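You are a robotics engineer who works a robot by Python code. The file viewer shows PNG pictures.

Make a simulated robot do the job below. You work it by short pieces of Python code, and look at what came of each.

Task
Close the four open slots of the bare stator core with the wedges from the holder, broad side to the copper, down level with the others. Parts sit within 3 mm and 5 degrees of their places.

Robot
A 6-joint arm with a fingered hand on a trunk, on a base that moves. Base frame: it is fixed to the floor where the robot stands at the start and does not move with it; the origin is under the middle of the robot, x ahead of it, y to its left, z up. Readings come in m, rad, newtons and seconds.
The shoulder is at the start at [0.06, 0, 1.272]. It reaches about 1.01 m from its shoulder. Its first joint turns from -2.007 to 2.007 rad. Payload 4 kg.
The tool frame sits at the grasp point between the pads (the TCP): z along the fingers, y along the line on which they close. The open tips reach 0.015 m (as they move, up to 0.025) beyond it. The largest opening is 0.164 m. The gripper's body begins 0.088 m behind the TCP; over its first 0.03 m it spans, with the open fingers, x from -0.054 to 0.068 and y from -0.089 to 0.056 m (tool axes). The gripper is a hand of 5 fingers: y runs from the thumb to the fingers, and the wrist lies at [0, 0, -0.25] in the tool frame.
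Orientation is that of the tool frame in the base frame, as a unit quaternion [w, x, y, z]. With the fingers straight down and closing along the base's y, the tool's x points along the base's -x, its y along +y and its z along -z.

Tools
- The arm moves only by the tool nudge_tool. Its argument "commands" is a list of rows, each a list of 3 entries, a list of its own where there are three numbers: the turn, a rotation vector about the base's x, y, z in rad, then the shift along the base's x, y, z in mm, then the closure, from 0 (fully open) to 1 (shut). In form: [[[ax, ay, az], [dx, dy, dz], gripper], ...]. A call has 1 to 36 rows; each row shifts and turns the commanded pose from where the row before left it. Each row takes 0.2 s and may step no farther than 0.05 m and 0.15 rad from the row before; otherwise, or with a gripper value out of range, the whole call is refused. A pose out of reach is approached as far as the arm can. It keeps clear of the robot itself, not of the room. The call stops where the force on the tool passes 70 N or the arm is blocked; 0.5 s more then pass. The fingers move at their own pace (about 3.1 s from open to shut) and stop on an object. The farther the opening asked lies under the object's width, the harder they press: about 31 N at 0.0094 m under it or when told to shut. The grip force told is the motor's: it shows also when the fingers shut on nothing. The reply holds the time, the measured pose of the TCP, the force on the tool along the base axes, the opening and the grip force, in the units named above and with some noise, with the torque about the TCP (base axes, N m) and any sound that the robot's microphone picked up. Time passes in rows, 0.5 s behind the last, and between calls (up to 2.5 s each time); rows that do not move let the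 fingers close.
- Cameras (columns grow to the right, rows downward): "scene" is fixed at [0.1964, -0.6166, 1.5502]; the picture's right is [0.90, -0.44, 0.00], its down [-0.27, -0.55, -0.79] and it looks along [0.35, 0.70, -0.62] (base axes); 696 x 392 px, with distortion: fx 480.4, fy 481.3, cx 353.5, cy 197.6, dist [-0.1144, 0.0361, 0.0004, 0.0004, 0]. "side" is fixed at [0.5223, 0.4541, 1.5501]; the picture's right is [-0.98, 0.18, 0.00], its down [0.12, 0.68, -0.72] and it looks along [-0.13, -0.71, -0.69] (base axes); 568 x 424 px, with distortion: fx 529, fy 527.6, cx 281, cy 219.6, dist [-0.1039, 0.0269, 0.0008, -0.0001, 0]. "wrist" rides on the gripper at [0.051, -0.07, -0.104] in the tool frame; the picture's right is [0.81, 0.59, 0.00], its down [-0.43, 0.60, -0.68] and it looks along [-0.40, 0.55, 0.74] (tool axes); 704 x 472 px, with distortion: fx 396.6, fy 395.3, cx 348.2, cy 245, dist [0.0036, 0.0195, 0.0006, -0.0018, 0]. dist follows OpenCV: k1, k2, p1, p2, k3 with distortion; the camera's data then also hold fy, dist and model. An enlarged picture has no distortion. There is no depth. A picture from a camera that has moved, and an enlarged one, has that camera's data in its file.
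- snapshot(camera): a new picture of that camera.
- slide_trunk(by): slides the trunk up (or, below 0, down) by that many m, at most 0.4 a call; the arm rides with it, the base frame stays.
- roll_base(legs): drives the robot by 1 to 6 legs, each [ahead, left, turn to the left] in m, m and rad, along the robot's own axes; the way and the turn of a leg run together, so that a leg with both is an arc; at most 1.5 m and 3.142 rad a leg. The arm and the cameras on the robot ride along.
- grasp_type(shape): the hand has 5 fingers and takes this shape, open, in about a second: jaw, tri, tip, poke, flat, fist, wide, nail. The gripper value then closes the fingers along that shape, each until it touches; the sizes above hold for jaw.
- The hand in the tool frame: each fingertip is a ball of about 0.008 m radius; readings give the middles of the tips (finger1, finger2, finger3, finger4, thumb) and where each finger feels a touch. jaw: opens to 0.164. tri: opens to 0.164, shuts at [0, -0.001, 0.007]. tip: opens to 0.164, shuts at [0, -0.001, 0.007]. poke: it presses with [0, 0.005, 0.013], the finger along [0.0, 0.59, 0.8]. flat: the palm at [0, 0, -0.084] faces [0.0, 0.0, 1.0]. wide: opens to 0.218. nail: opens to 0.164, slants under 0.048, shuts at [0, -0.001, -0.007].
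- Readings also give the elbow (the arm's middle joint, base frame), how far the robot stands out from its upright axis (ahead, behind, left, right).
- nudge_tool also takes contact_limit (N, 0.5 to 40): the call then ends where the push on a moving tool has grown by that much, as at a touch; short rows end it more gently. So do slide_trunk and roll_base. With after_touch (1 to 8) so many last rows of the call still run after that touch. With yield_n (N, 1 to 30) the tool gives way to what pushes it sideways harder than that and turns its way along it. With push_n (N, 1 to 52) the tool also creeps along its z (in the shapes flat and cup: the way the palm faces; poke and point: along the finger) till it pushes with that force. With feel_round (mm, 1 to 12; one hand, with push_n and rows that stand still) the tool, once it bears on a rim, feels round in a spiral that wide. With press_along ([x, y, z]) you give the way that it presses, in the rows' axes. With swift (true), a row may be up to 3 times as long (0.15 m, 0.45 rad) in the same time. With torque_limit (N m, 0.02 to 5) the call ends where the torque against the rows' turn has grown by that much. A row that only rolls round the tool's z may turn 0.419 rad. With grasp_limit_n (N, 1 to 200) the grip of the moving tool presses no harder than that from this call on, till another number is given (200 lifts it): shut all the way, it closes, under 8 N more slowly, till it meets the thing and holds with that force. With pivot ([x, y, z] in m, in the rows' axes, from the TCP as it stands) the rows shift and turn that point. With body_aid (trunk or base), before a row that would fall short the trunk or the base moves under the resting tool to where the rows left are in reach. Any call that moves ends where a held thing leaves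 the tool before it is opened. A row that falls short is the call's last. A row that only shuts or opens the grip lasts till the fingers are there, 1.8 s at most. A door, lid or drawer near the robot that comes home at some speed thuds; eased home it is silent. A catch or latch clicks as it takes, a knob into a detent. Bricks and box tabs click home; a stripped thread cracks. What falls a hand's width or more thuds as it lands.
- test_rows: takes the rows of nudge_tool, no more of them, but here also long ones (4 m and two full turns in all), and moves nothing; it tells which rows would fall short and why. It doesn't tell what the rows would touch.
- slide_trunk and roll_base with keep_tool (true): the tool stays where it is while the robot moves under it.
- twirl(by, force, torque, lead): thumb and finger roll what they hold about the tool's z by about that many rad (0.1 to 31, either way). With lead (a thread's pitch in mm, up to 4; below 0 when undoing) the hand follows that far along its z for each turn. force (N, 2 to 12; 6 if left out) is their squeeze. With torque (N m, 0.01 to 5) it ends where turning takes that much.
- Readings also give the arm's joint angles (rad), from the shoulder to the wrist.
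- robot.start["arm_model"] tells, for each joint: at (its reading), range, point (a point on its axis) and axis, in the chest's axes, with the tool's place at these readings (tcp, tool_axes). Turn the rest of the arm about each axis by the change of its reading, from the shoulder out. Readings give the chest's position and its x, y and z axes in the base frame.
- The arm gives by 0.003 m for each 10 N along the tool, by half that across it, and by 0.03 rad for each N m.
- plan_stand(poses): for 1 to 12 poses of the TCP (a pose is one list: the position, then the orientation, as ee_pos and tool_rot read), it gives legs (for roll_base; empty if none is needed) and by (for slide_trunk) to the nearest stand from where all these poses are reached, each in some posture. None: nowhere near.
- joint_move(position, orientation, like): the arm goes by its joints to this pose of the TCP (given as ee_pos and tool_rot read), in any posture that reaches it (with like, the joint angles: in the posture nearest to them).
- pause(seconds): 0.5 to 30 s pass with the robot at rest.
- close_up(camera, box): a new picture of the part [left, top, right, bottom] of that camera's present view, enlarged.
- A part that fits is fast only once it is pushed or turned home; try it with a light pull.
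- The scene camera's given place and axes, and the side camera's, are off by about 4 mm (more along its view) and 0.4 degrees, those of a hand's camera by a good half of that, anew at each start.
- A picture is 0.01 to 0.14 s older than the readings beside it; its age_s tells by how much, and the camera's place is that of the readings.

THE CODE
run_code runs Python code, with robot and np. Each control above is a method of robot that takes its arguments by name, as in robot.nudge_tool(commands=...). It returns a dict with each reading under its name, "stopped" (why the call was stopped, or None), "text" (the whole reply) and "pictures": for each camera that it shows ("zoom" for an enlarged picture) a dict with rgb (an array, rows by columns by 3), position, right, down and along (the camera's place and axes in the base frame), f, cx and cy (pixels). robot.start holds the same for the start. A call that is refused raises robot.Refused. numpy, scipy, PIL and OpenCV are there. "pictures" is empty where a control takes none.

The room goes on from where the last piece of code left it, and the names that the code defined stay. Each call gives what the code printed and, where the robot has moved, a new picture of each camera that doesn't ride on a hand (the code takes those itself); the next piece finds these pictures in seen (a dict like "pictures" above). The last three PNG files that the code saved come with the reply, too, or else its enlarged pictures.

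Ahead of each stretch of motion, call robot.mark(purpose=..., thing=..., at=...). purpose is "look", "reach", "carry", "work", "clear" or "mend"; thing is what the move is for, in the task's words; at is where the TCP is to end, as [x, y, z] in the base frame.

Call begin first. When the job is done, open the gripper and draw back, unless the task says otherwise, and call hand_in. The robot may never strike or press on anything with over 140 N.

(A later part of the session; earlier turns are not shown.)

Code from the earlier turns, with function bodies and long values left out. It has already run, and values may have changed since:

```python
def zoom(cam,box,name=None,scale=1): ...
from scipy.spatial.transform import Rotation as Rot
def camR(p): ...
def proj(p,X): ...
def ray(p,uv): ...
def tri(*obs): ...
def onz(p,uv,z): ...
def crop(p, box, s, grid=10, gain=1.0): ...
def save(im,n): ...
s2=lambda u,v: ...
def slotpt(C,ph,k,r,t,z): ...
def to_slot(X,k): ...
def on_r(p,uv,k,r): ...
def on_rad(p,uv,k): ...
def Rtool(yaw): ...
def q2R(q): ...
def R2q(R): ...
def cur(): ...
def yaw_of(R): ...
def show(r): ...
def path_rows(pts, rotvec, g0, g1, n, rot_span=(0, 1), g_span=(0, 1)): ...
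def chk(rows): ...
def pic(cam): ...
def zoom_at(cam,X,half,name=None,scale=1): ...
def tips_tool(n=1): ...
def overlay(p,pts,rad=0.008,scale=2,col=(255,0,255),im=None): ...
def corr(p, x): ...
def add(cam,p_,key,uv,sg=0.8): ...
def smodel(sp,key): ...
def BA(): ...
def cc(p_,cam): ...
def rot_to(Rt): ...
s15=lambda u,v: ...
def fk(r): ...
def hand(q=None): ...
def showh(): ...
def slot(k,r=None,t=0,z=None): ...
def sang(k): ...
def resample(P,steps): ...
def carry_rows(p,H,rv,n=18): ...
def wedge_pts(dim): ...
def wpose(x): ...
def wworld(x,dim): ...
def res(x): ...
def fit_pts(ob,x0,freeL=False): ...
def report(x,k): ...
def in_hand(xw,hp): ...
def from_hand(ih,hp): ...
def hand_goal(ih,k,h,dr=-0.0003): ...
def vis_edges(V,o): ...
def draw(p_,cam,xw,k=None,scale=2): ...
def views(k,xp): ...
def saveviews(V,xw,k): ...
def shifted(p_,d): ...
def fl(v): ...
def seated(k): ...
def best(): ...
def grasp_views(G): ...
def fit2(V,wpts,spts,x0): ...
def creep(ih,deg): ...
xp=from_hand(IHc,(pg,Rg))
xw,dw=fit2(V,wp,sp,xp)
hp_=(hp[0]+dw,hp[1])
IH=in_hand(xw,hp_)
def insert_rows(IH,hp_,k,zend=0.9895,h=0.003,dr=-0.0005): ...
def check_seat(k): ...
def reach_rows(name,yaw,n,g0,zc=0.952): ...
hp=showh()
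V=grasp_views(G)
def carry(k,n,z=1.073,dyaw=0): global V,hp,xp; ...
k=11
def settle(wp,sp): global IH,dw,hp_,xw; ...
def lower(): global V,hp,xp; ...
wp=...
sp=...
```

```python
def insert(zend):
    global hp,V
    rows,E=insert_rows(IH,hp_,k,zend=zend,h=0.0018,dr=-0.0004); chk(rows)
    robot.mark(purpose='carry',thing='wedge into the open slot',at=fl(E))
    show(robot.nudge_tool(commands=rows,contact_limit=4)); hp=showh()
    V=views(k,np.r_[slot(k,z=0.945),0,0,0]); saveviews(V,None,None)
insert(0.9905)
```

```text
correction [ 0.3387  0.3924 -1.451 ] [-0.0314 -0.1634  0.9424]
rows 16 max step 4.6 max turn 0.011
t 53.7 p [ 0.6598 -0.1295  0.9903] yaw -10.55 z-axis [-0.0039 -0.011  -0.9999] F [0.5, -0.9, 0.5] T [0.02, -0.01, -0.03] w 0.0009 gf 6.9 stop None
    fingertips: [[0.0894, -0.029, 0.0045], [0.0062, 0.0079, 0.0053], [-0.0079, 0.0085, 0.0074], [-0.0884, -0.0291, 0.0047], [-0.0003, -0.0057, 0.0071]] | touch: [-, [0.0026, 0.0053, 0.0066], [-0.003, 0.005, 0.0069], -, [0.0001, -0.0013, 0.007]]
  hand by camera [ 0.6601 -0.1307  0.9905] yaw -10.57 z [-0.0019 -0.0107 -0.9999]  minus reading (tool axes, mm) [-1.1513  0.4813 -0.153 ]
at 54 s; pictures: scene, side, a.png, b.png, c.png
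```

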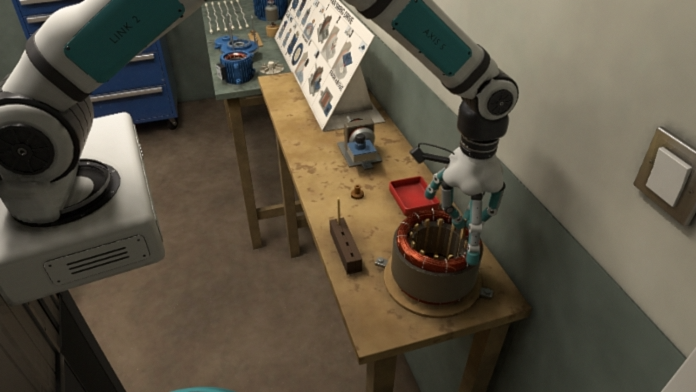

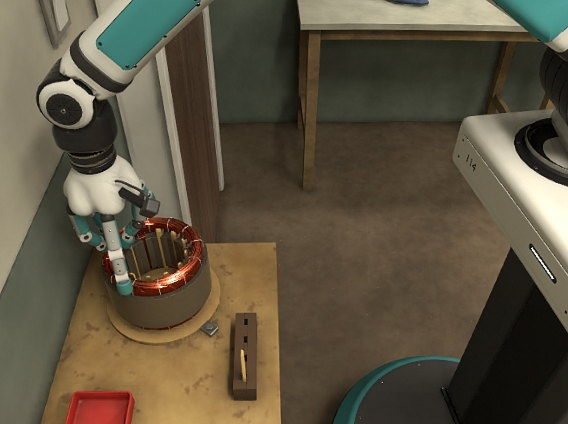

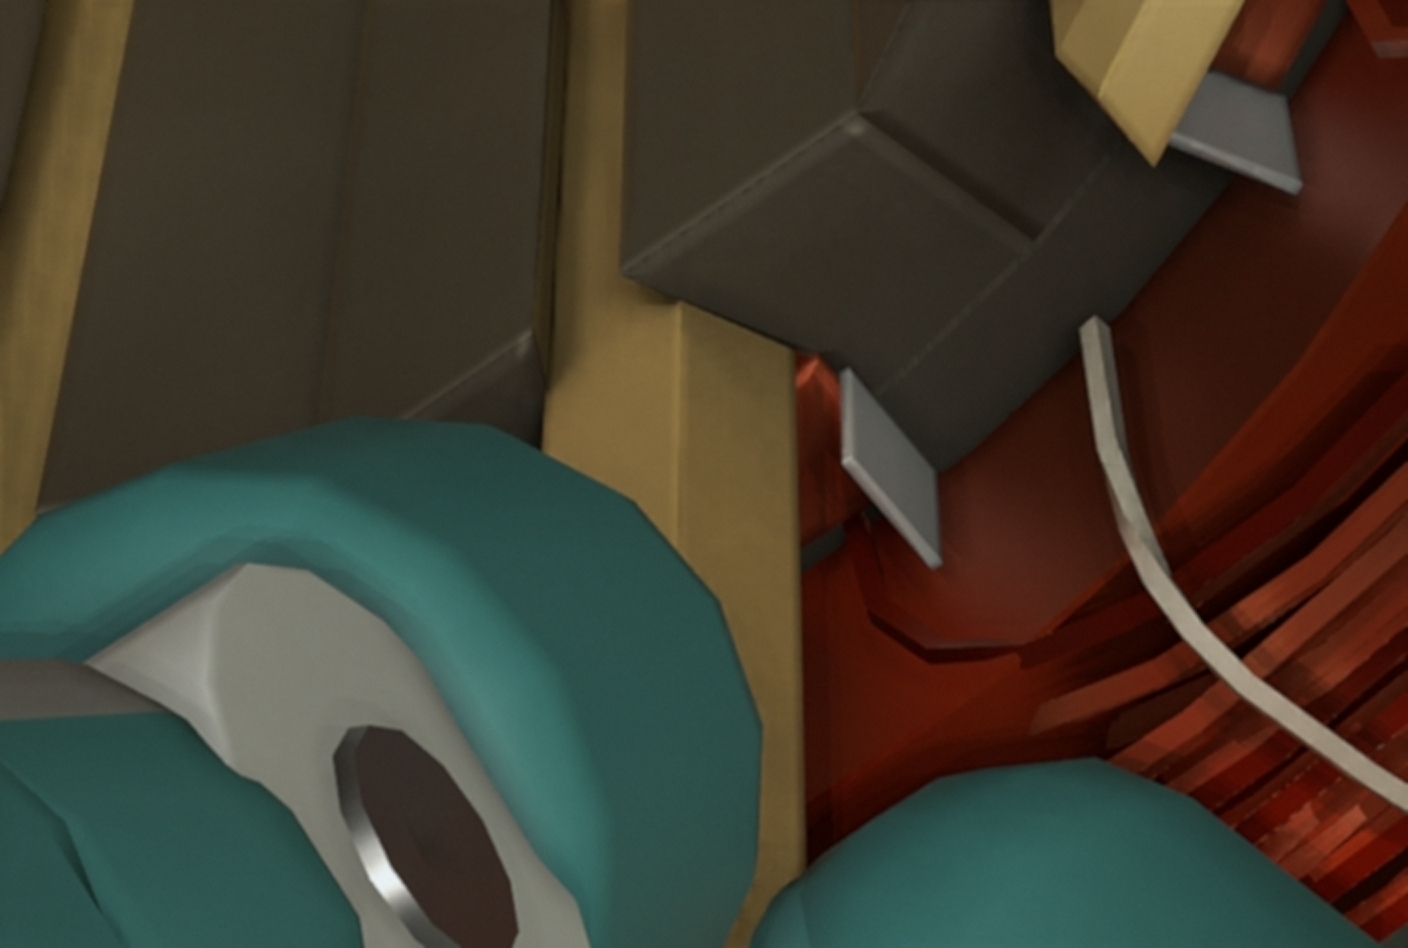

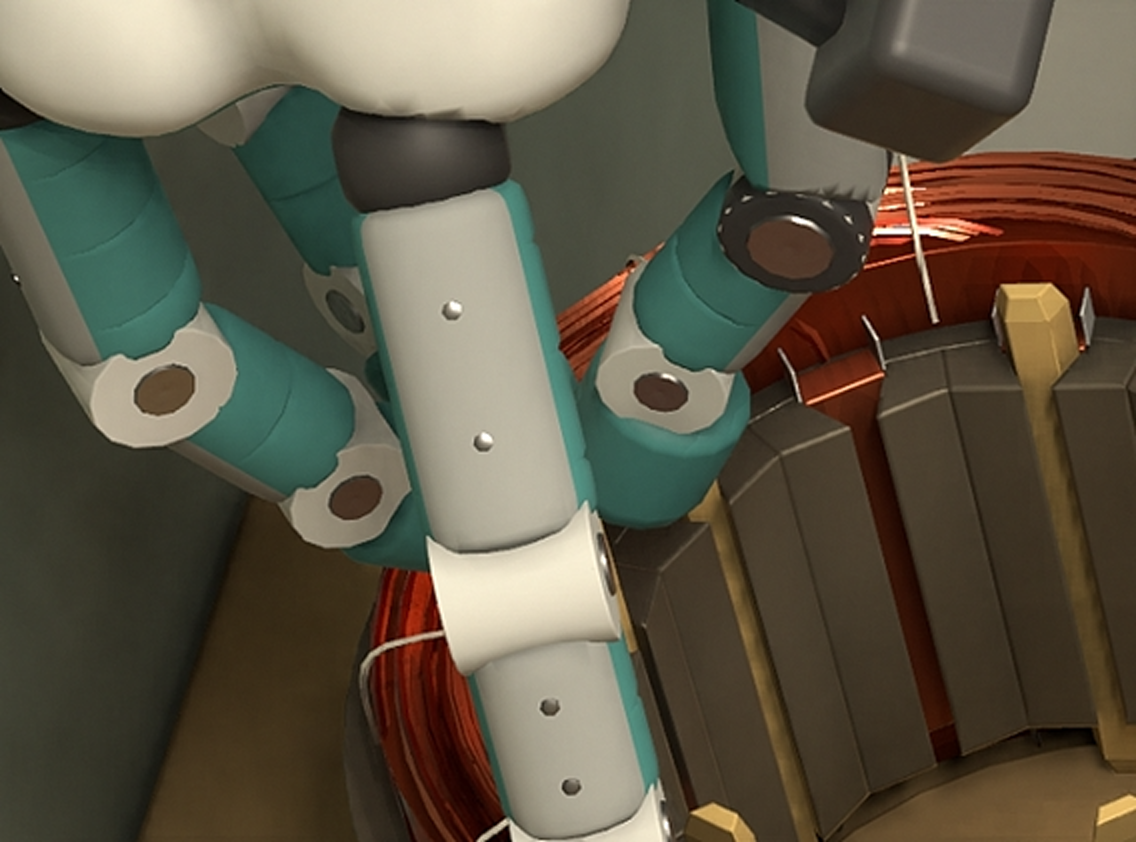

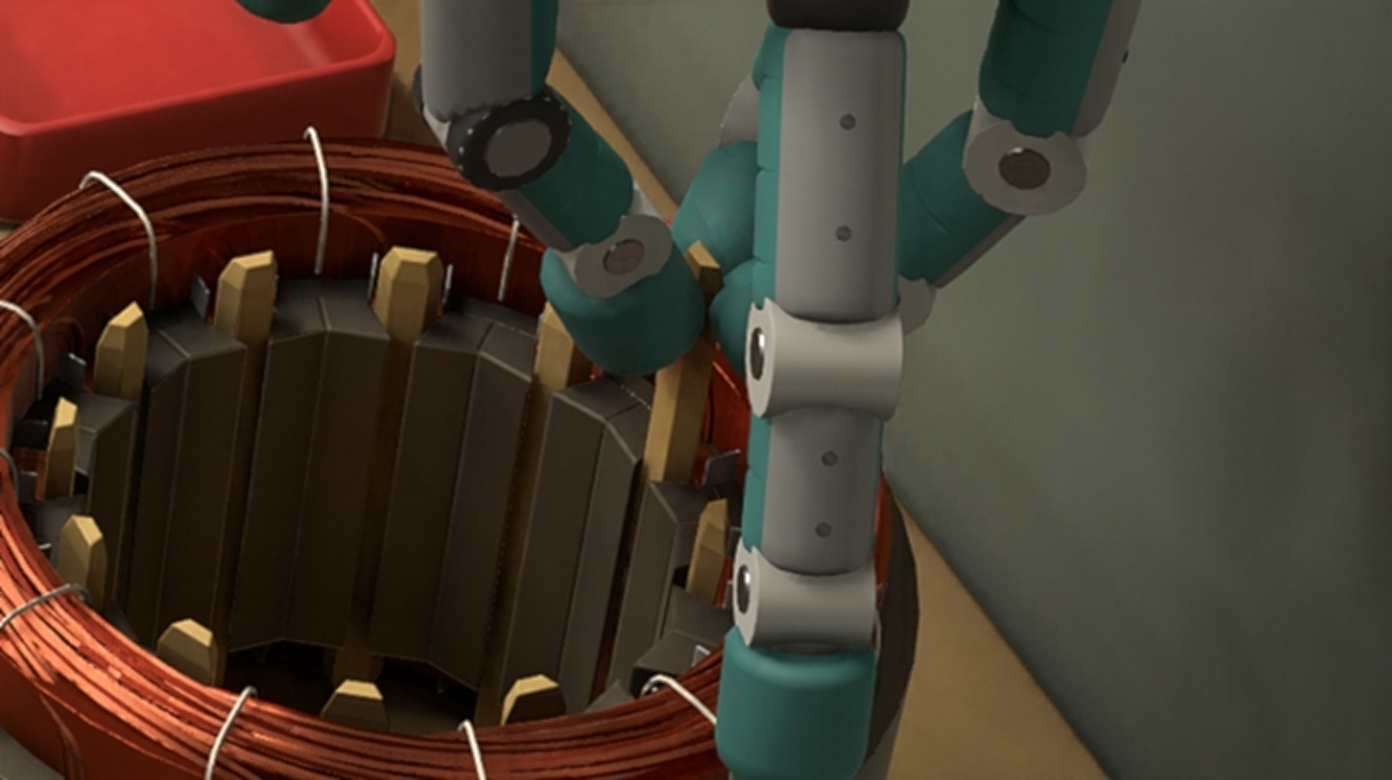

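```python
def release():
    global hp,V
    robot.mark(purpose='clear',thing='wedge in its slot',at=fl(hp[0]+[0,0,0.008]))
    show(robot.nudge_tool(commands=[[[0,0,0],[0,0,0],0.89],[[0,0,0],[0,0,3],0.89],[[0,0,0],[0,0,5],0.89]])); hp=showh()
    V=check_seat(k)
release()
```

```text
t 55.6 p [ 0.6581 -0.1284  0.9955] yaw -10.55 z-axis [-0.0039 -0.011  -0.9999] F [-0.1, 0.1, 0.3] T [0.0, 0.02, 0.01] w 0.019 gf 0.0 stop None
    fingertips: [[0.1119, -0.0371, -0.0109], [0.0099, 0.0142, 0.0057], [-0.0102, 0.0138, 0.007], [-0.1118, -0.0369, -0.0095], [0.0, -0.0165, 0.0072]]
  hand by camera [ 0.6605 -0.129   0.9983] yaw -10.59 z [-0.0031 -0.01   -0.9999]  minus reading (tool axes, mm) [-0.1446  2.4779 -2.7546]
at 56 s; pictures: scene, side, a.png, b.png, c.png
```

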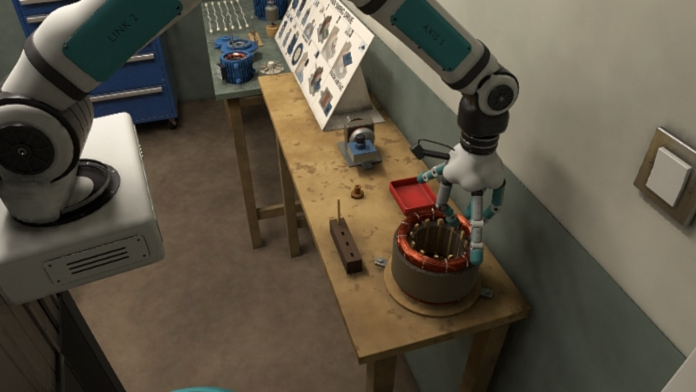

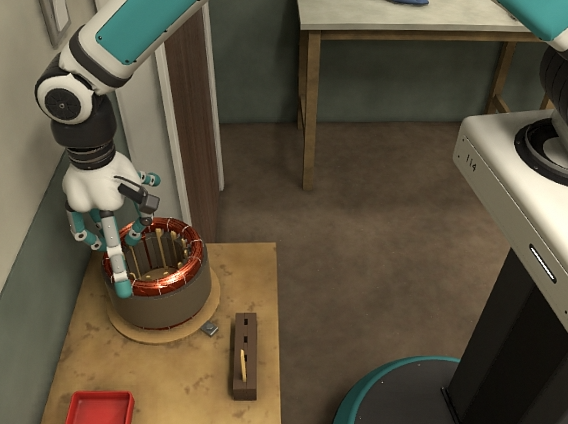

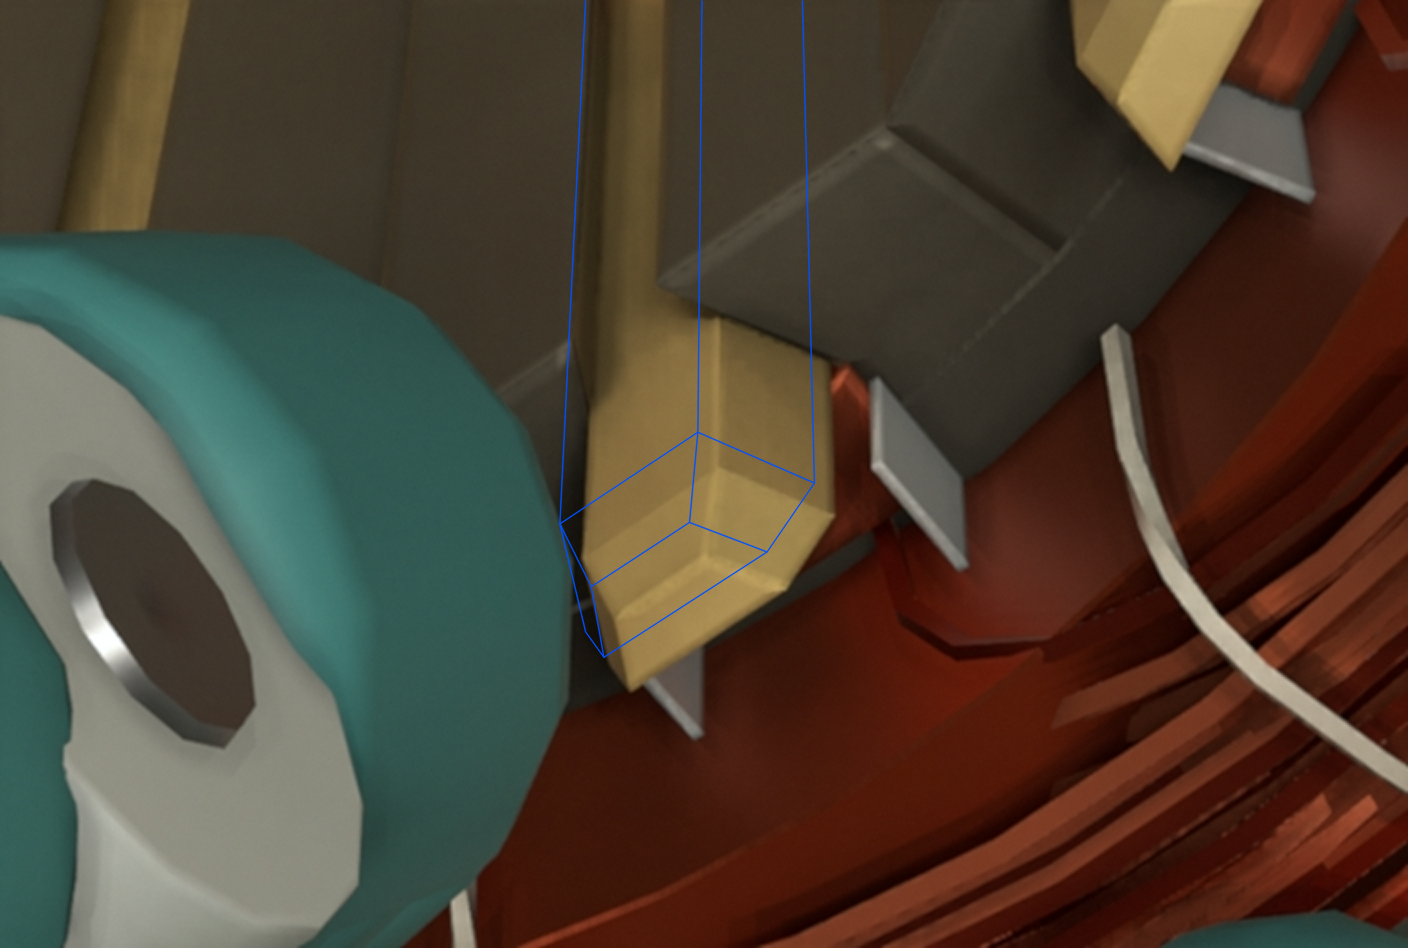

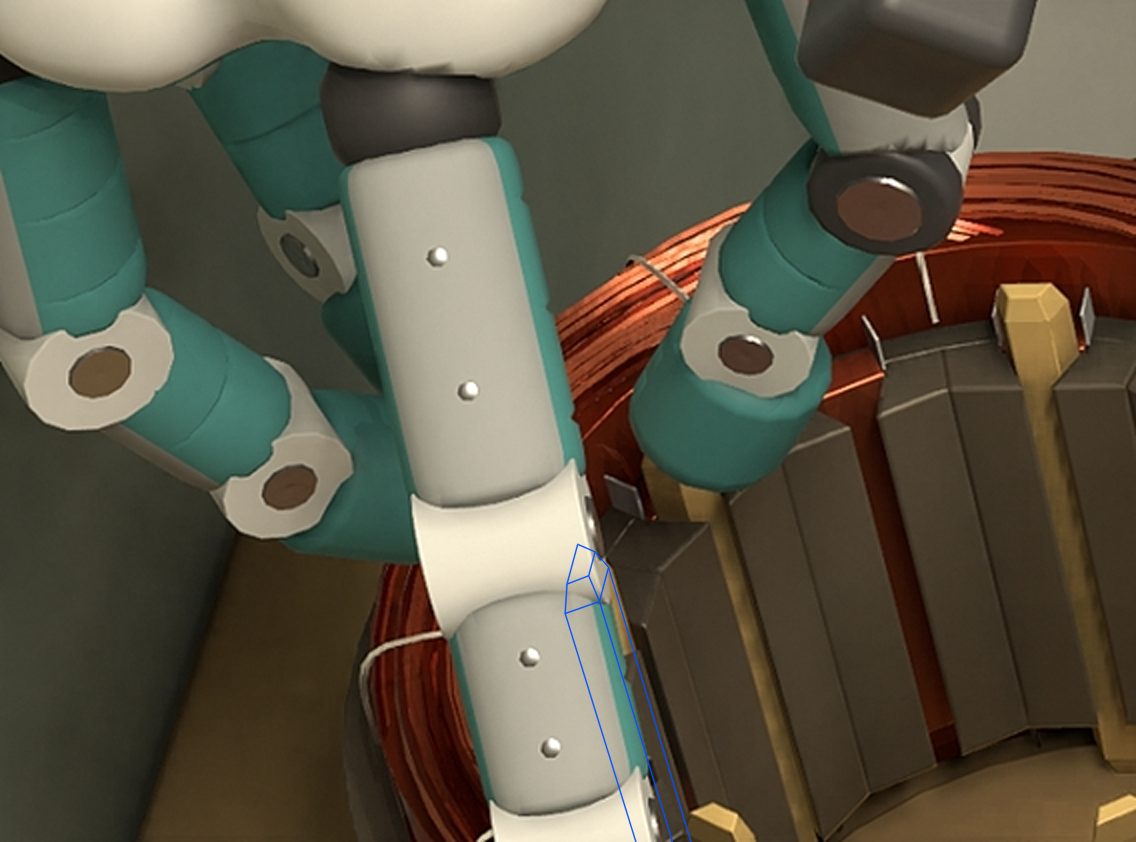

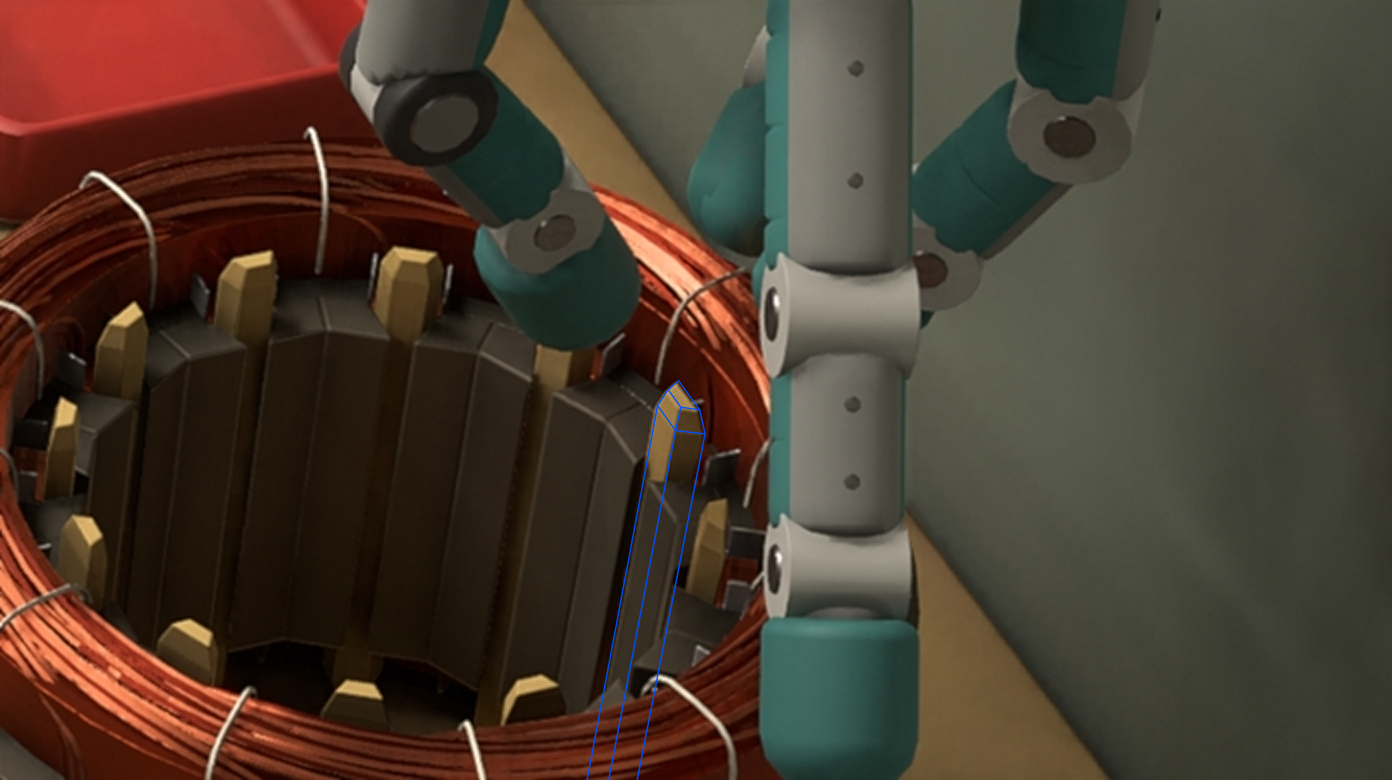

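```python
rows,P,G=reach_rows('W3',-9.2,17,0.89,zc=0.951); chk(rows)
t=robot.test_rows(commands=rows)['text']; print(t)
if t.startswith('every'):
    robot.mark(purpose='reach',thing='wedge in the holder',at=fl(G))
    show(robot.nudge_tool(commands=rows)); hp=showh(); print('G',G)
    V=grasp_views(G)
    S1=zoom_at('side',slot(11,z=0.96),47); S2=zoom_at('scene',slot(11,z=0.95),58)
    save(np.hstack([draw(S1,'side',seated(11))[200:640,300:800],draw(S2,'scene',seated(11))[140:580,450:950]]),'c.png')
```

```text
rows 17 max step 25.5 max turn 0.003
every row is in reach
fingertips at the last pose, as now bent (base frame): [[0.482, 0.187, 0.963], [0.516, 0.078, 0.946], [0.513, 0.059, 0.945], [0.446, -0.034, 0.962], [0.484, 0.073, 0.945]]
t 59.9 p [0.5007 0.0707 0.9511] yaw -9.24 z-axis [-0.0002 -0.0028 -1.    ] F [-0.4, -0.7, -0.3] T [0.0, 0.0, 0.04] w 0.0269 gf 0.1 stop None
    fingertips: [[0.1119, -0.0371, -0.0109], [0.0133, 0.0169, 0.0058], [-0.0125, 0.017, 0.0071], [-0.1123, -0.0372, -0.0108], [-0.0001, -0.0211, 0.0071]]
  hand by camera [0.5007 0.071  0.9515] yaw -9.27 z [ 0.0016 -0.0047 -1.    ]  minus reading (tool axes, mm) [ 0.2633 -0.0107 -0.3903]
G [0.5006 0.0712 0.951 ]
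at 60 s; pictures: scene, side, a.png, b.png, c.png
```

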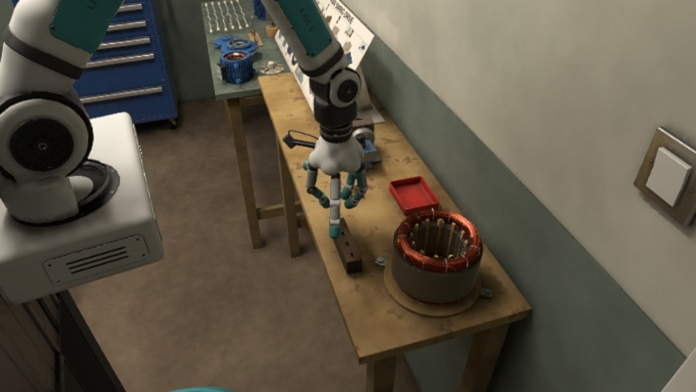

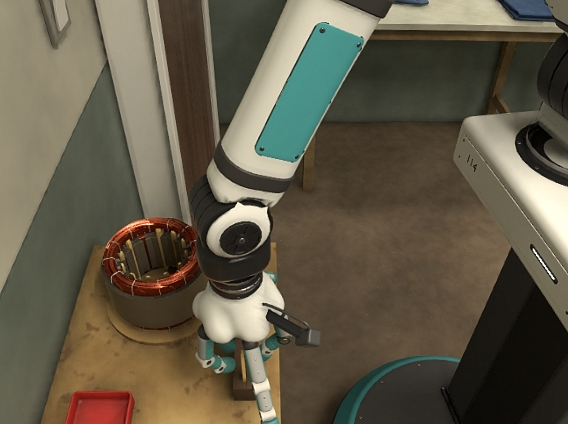

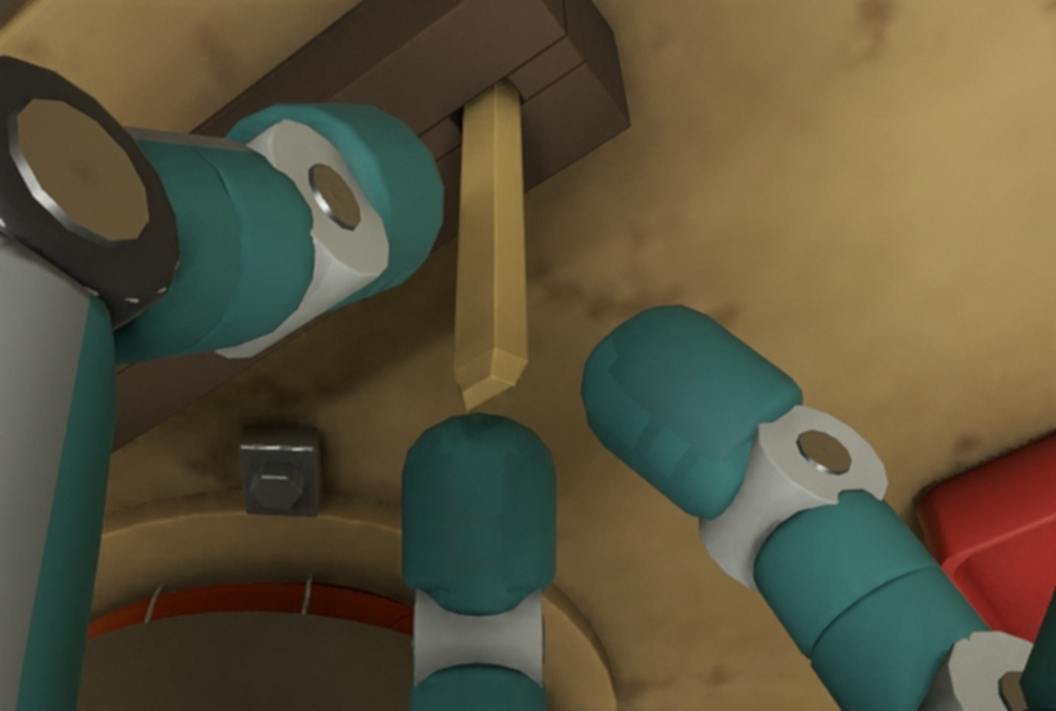

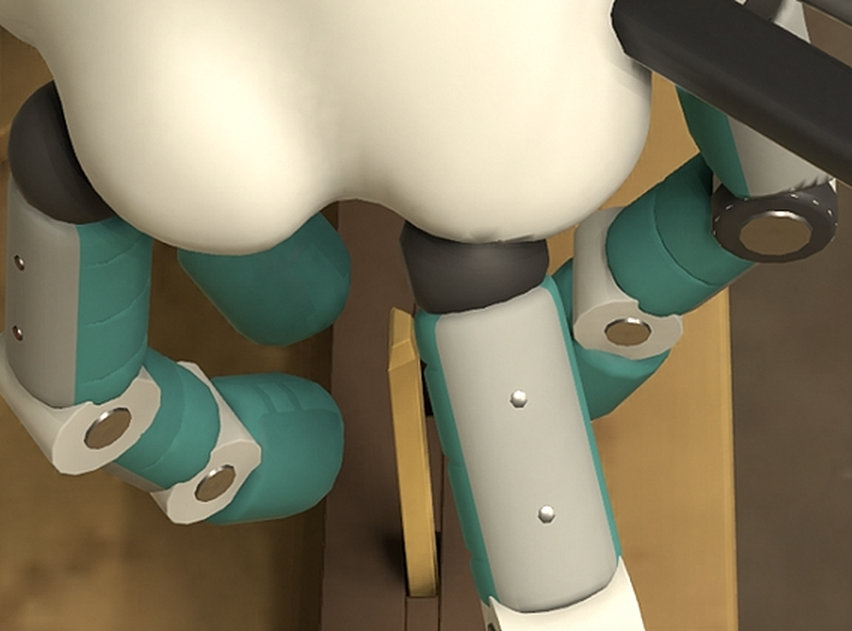

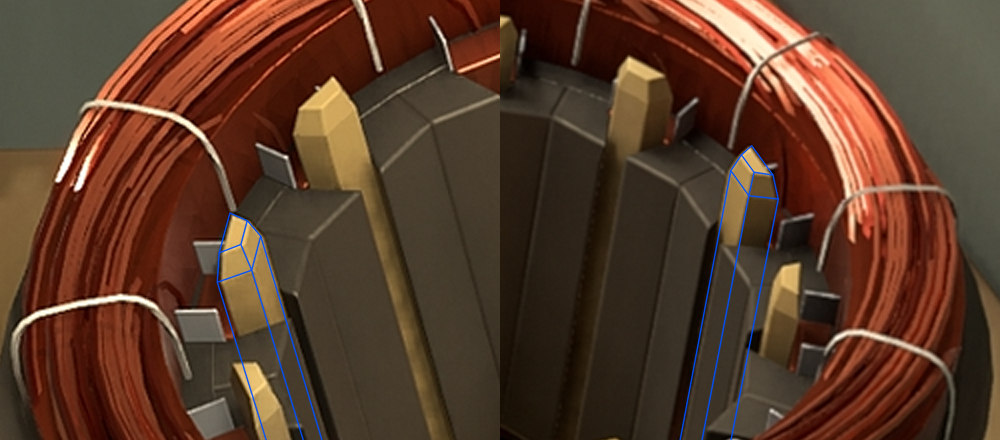

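```python
show(robot.nudge_tool(commands=[[[0,0,0],[0,0,0],1.0],[[0,0,0],[0,0,0],1.0]],grasp_limit_n=10)); hp=showh()
WZ=zoom('wrist',[240,100,480,340],'a.png',1.5)
```

```text
t 61.6 p [0.5007 0.0708 0.951 ] yaw -9.24 z-axis [-0.0002 -0.0028 -1.    ] F [-0.3, -0.4, 0.0] T [0.02, -0.03, -0.03] w 0.0015 gf 10.1 stop None
    mean force: [0.16, 0.01, 0.14] | fingertips: [[0.1058, -0.0349, -0.0046], [0.0059, 0.008, 0.0066], [-0.0056, 0.0079, 0.0072], [-0.1059, -0.0361, -0.0064], [0.0001, -0.0078, 0.0058]] | touch: [-, [0.0033, 0.0044, 0.0074], [-0.003, 0.0033, 0.0068], -, [0.0, -0.0022, 0.006]]
  hand by camera [0.5008 0.0711 0.9514] yaw -9.27 z [ 0.0017 -0.0046 -1.    ]  minus reading (tool axes, mm) [ 0.2826  0.0067 -0.3926]
at 62 s; pictures: scene, side, a.png
```

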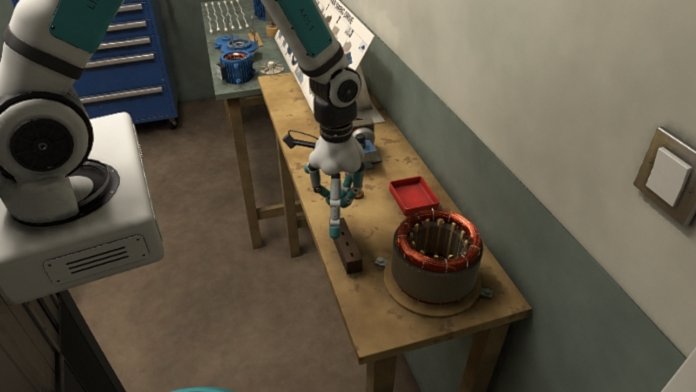

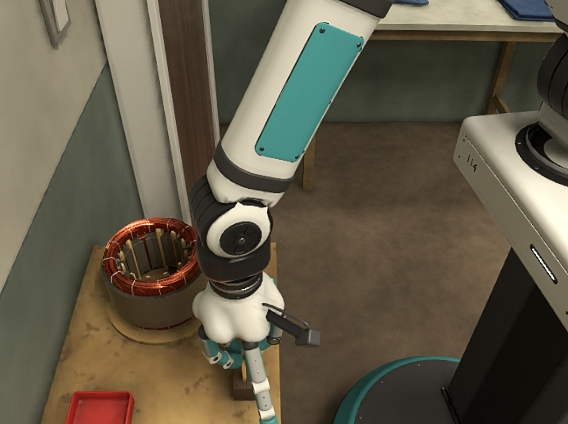

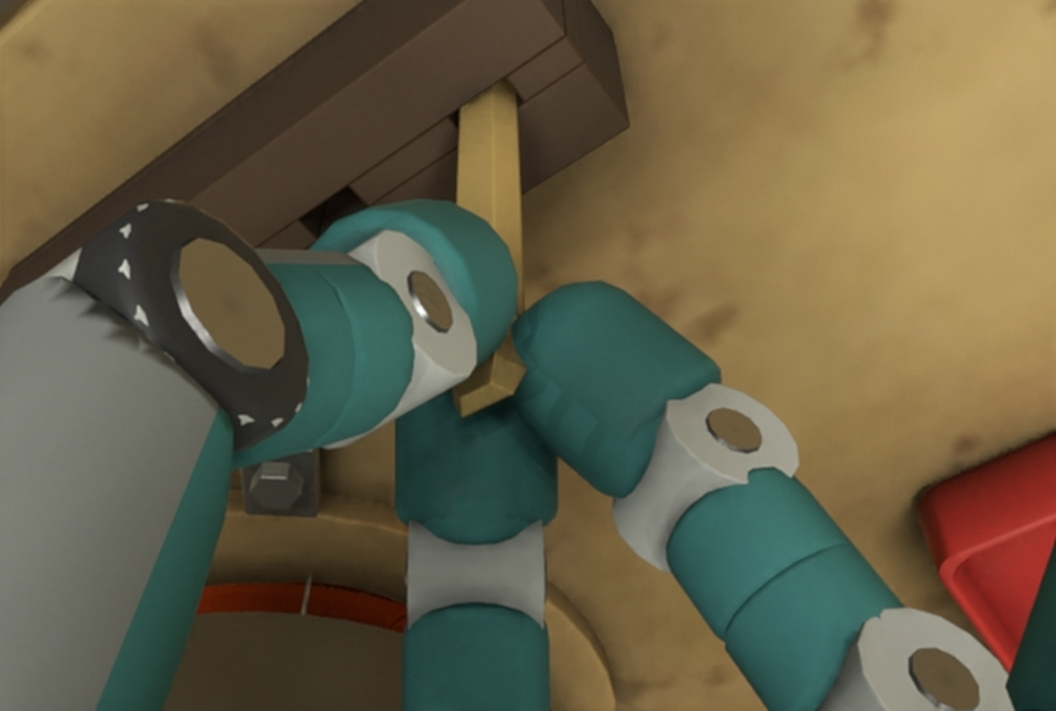

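```python
k=9; carry(k,19,z=1.072)
```

```text
rows 19 max step 23.0 max turn 0.077
[[ 0.5051  0.0629  1.0301  0.2133  0.9351]
 [ 0.5122  0.0497  1.0474  0.1984  0.9524]
 [ 0.5214  0.0327  1.0597  0.179   0.9647]
 [ 0.5316  0.0138  1.0679  0.1576  0.9729]
 [ 0.5422 -0.0058  1.0736  0.1353  0.9786]
 [ 0.553  -0.0257  1.0776  0.1127  0.9826]
 [ 0.5638 -0.0458  1.0806  0.09    0.9856]
 [ 0.5747 -0.0659  1.0828  0.0671  0.9878]
 [ 0.5856 -0.0861  1.0843  0.0444  0.9893]
 [ 0.5966 -0.1063  1.0851  0.0219  0.9901]
 [ 0.6075 -0.1265  1.0848  0.0068  0.9898]
 [ 0.6172 -0.1445  1.0833  0.0234  0.9883]
 [ 0.6244 -0.1577  1.0805  0.0381  0.9855]
 [ 0.6288 -0.1658  1.0763  0.0472  0.9813]
 [ 0.6299 -0.1679  1.072   0.0496  0.977 ]]
every row is in reach
fingertips at the last pose, as now bent (base frame): [[0.716, -0.097, 1.078], [0.638, -0.173, 1.067], [0.627, -0.178, 1.066], [0.518, -0.173, 1.079], [0.627, -0.161, 1.067]]
t 66.0 p [ 0.6293 -0.169   1.0729] yaw -69.02 z-axis [ 0.002   0.0004 -1.    ] F [1.0, -0.1, 0.9] T [0.01, 0.04, 0.02] w 0.0014 gf 10.0 stop None
    fingertips: [[0.0902, -0.0292, 0.0055], [0.0078, 0.0085, 0.0071], [-0.0054, 0.0068, 0.0073], [-0.0888, -0.029, 0.005], [0.0001, -0.0078, 0.0058]] | touch: [-, [0.003, 0.0044, 0.0076], [-0.0033, 0.004, 0.0071], -, [-0.0001, -0.0024, 0.006]]
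  hand by camera [ 0.6315 -0.1692  1.0743] yaw -68.96 z [ 0.0005 -0.002  -1.    ]  minus reading (tool axes, mm) [ 1.9269  0.9992 -1.3545]
at 66 s; pictures: scene, side, a.png, b.png, c.png
```

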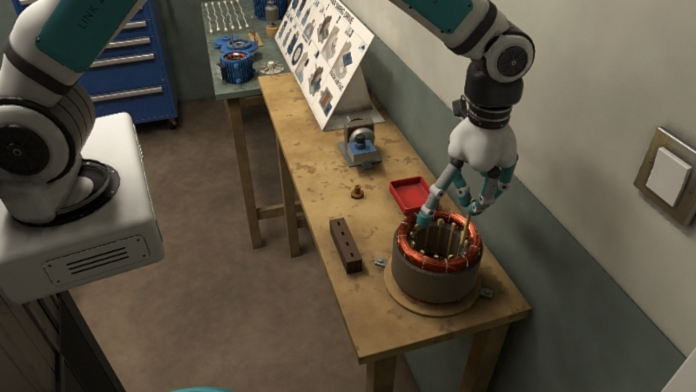

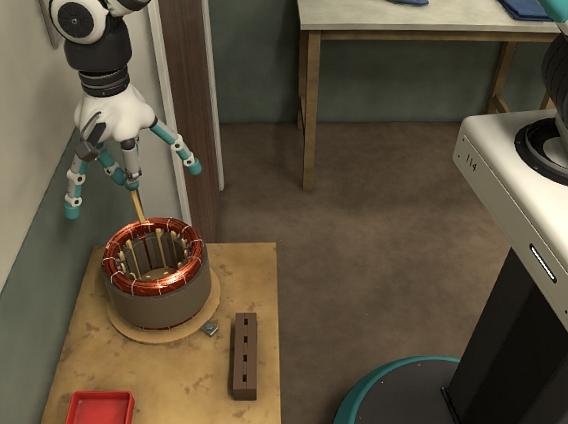

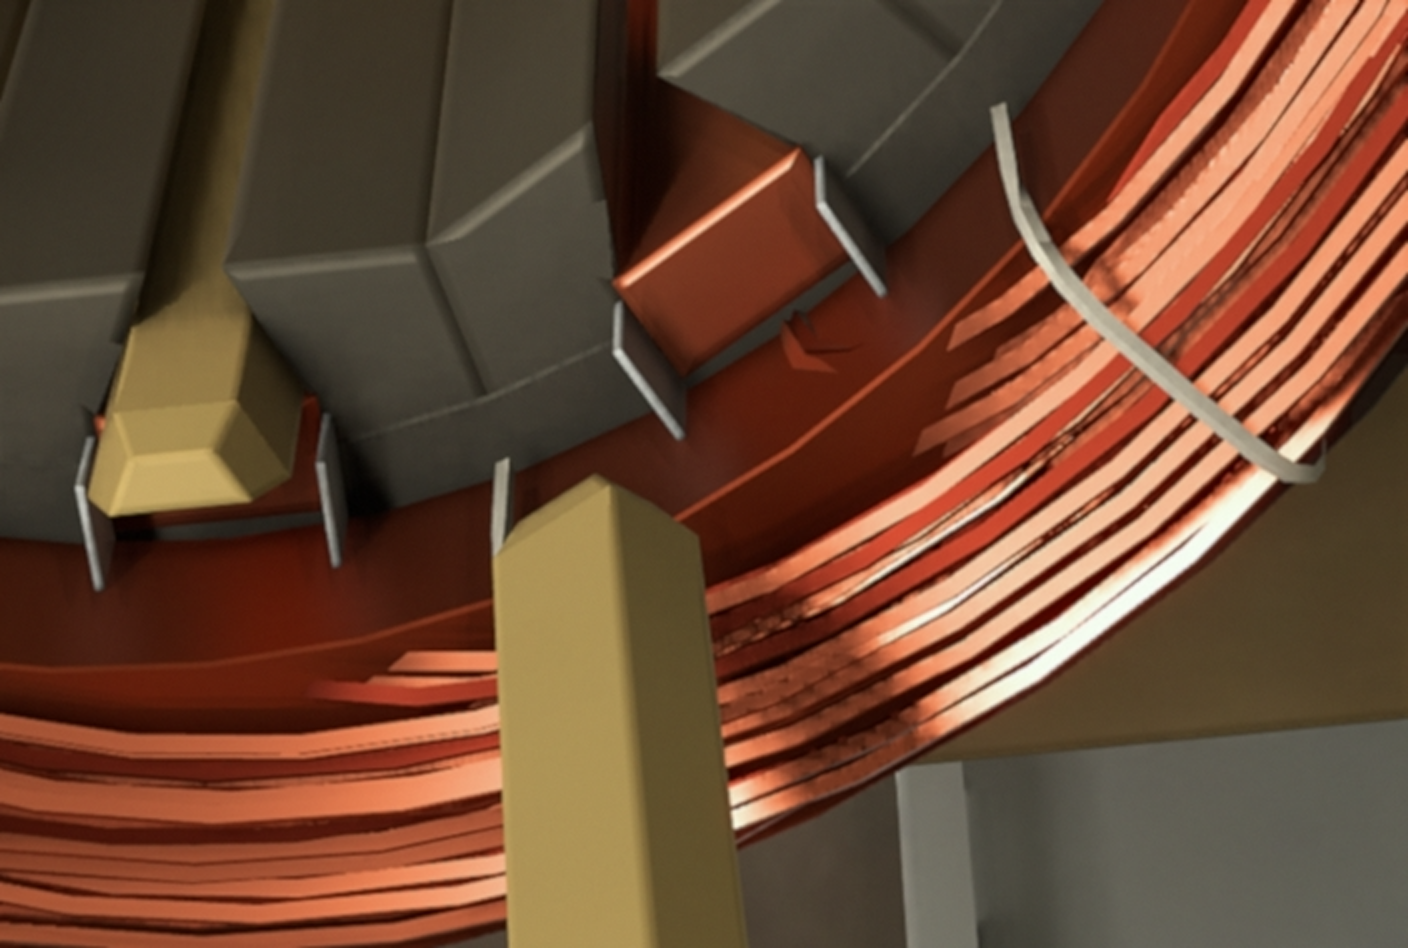

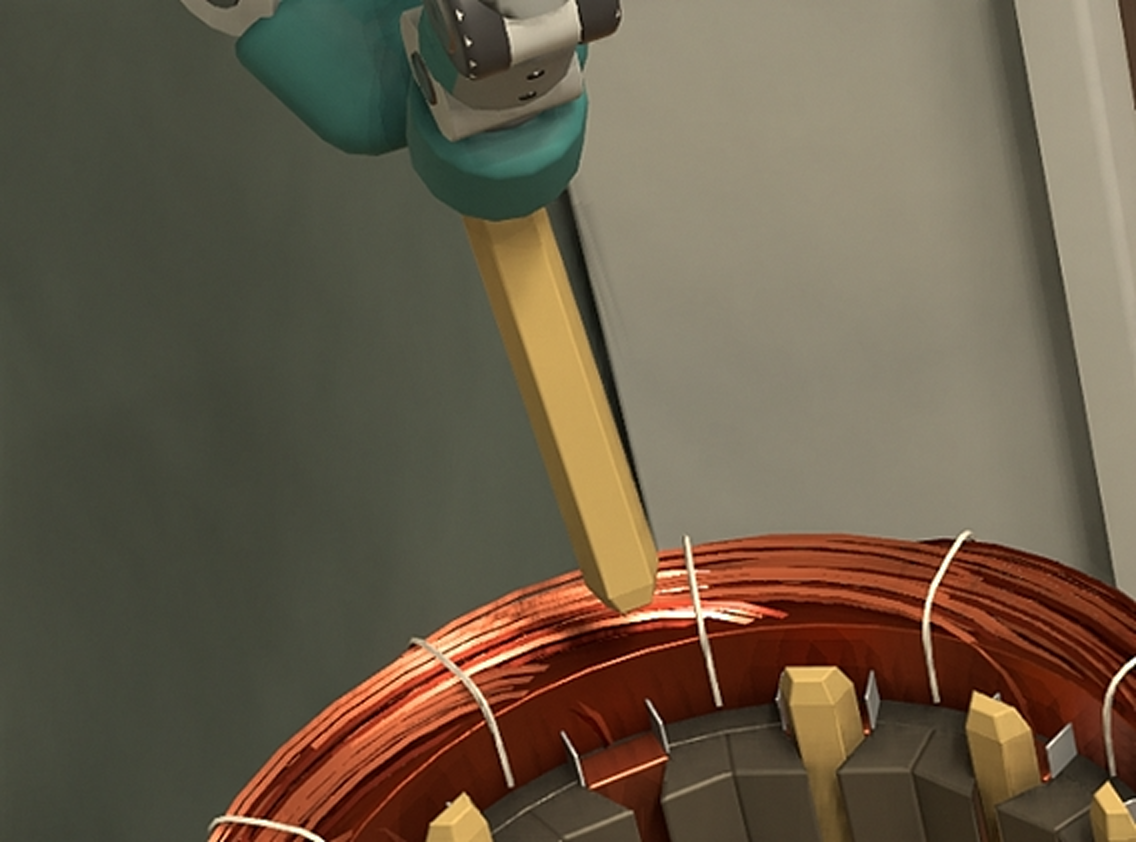

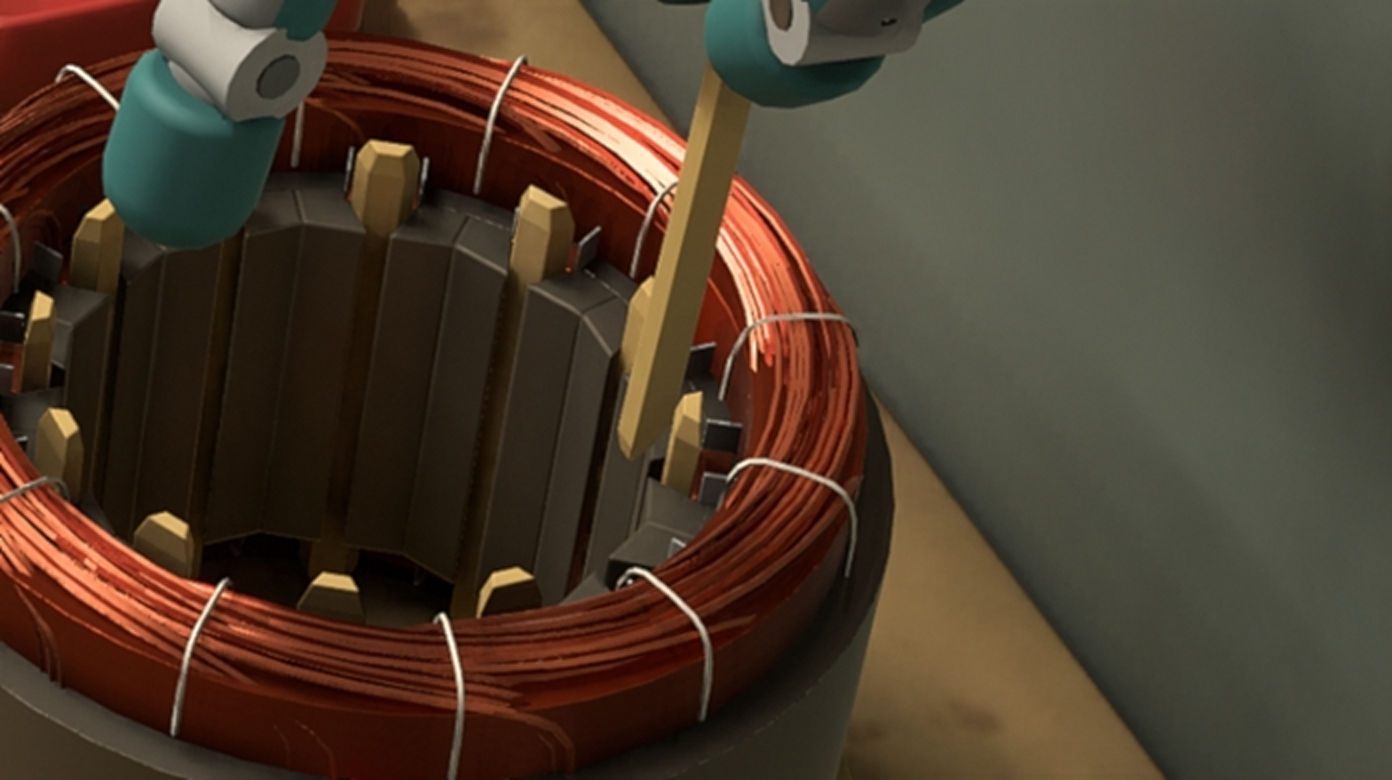

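```python
wp={'wrist':{3:(597,473),7:(608,487),4:(699,539),0:(655,502),2:(520,520),6:(494,557),(6,10):(509,947),(4,8):(749,947),(7,11):(655,947)},
    'side':{4:(584,582),7:(610,601),6:(652,584),5:(657,562),3:(622,613),2:(650,603),(4,8):(463,217),(5,9):(546,210)},
    'scene':{6:(617,432),5:(634,448),1:(631,459),(6,10):(708,65),(4,8):(750,103)}}
sp={(9,'m',1):(657,74),(9,'m',-1):(591,120),(9,'t',-1):(427,242),(9,'c',1):(801,146),(9,'c',-1):(614,283),(8,'m',1):(224,264),(8,'m',-1):(145,272),(8,'w',0):(175,482)}
settle(wp,sp)
```

```text
rms 0.78 [ 0.5 -0.2  0.6 -0.8 -0.  -1.1  0.3 -0.1 -0.3  0.8  0.   0.1  0.8  0.3
 -0.4  0.4  1.6 -0.8 -1.5  0.3 -1.1  0.6 -2.  -0.8  0.2  0.6 -0.5  0.1
 -0.6 -0.  -1.3 -1.4  0.8 -1.4  1.7  1.3 -0.7 -0.4 -0.6 -0.7  0.4 -0.7
  0.3  0.4  0.8  0.3  0.3 -0.5 -0.2 -0.8 -0.1  0.1  0.4 -1.3  0.4  0.7] wrist shift [-1.9122  0.6039  1.0385]
bottom r,t,z mm [ 0.01 -5.71 31.11]  top [  1.74  -0.91 127.97]  top over level 113.75  yaw err -3.80
(array([-0.0051, -0.0007,  0.094 ]), array([[-0.069 ,  0.9964,  0.0492],
       [ 0.9975,  0.0681,  0.02  ],
       [ 0.0166,  0.0504, -0.9986]])) [287.0818   0.832   -2.8975] [ 0.6295 -0.1686  1.0753]
at 66 s; pictures: a.png, b.png, c.png
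```

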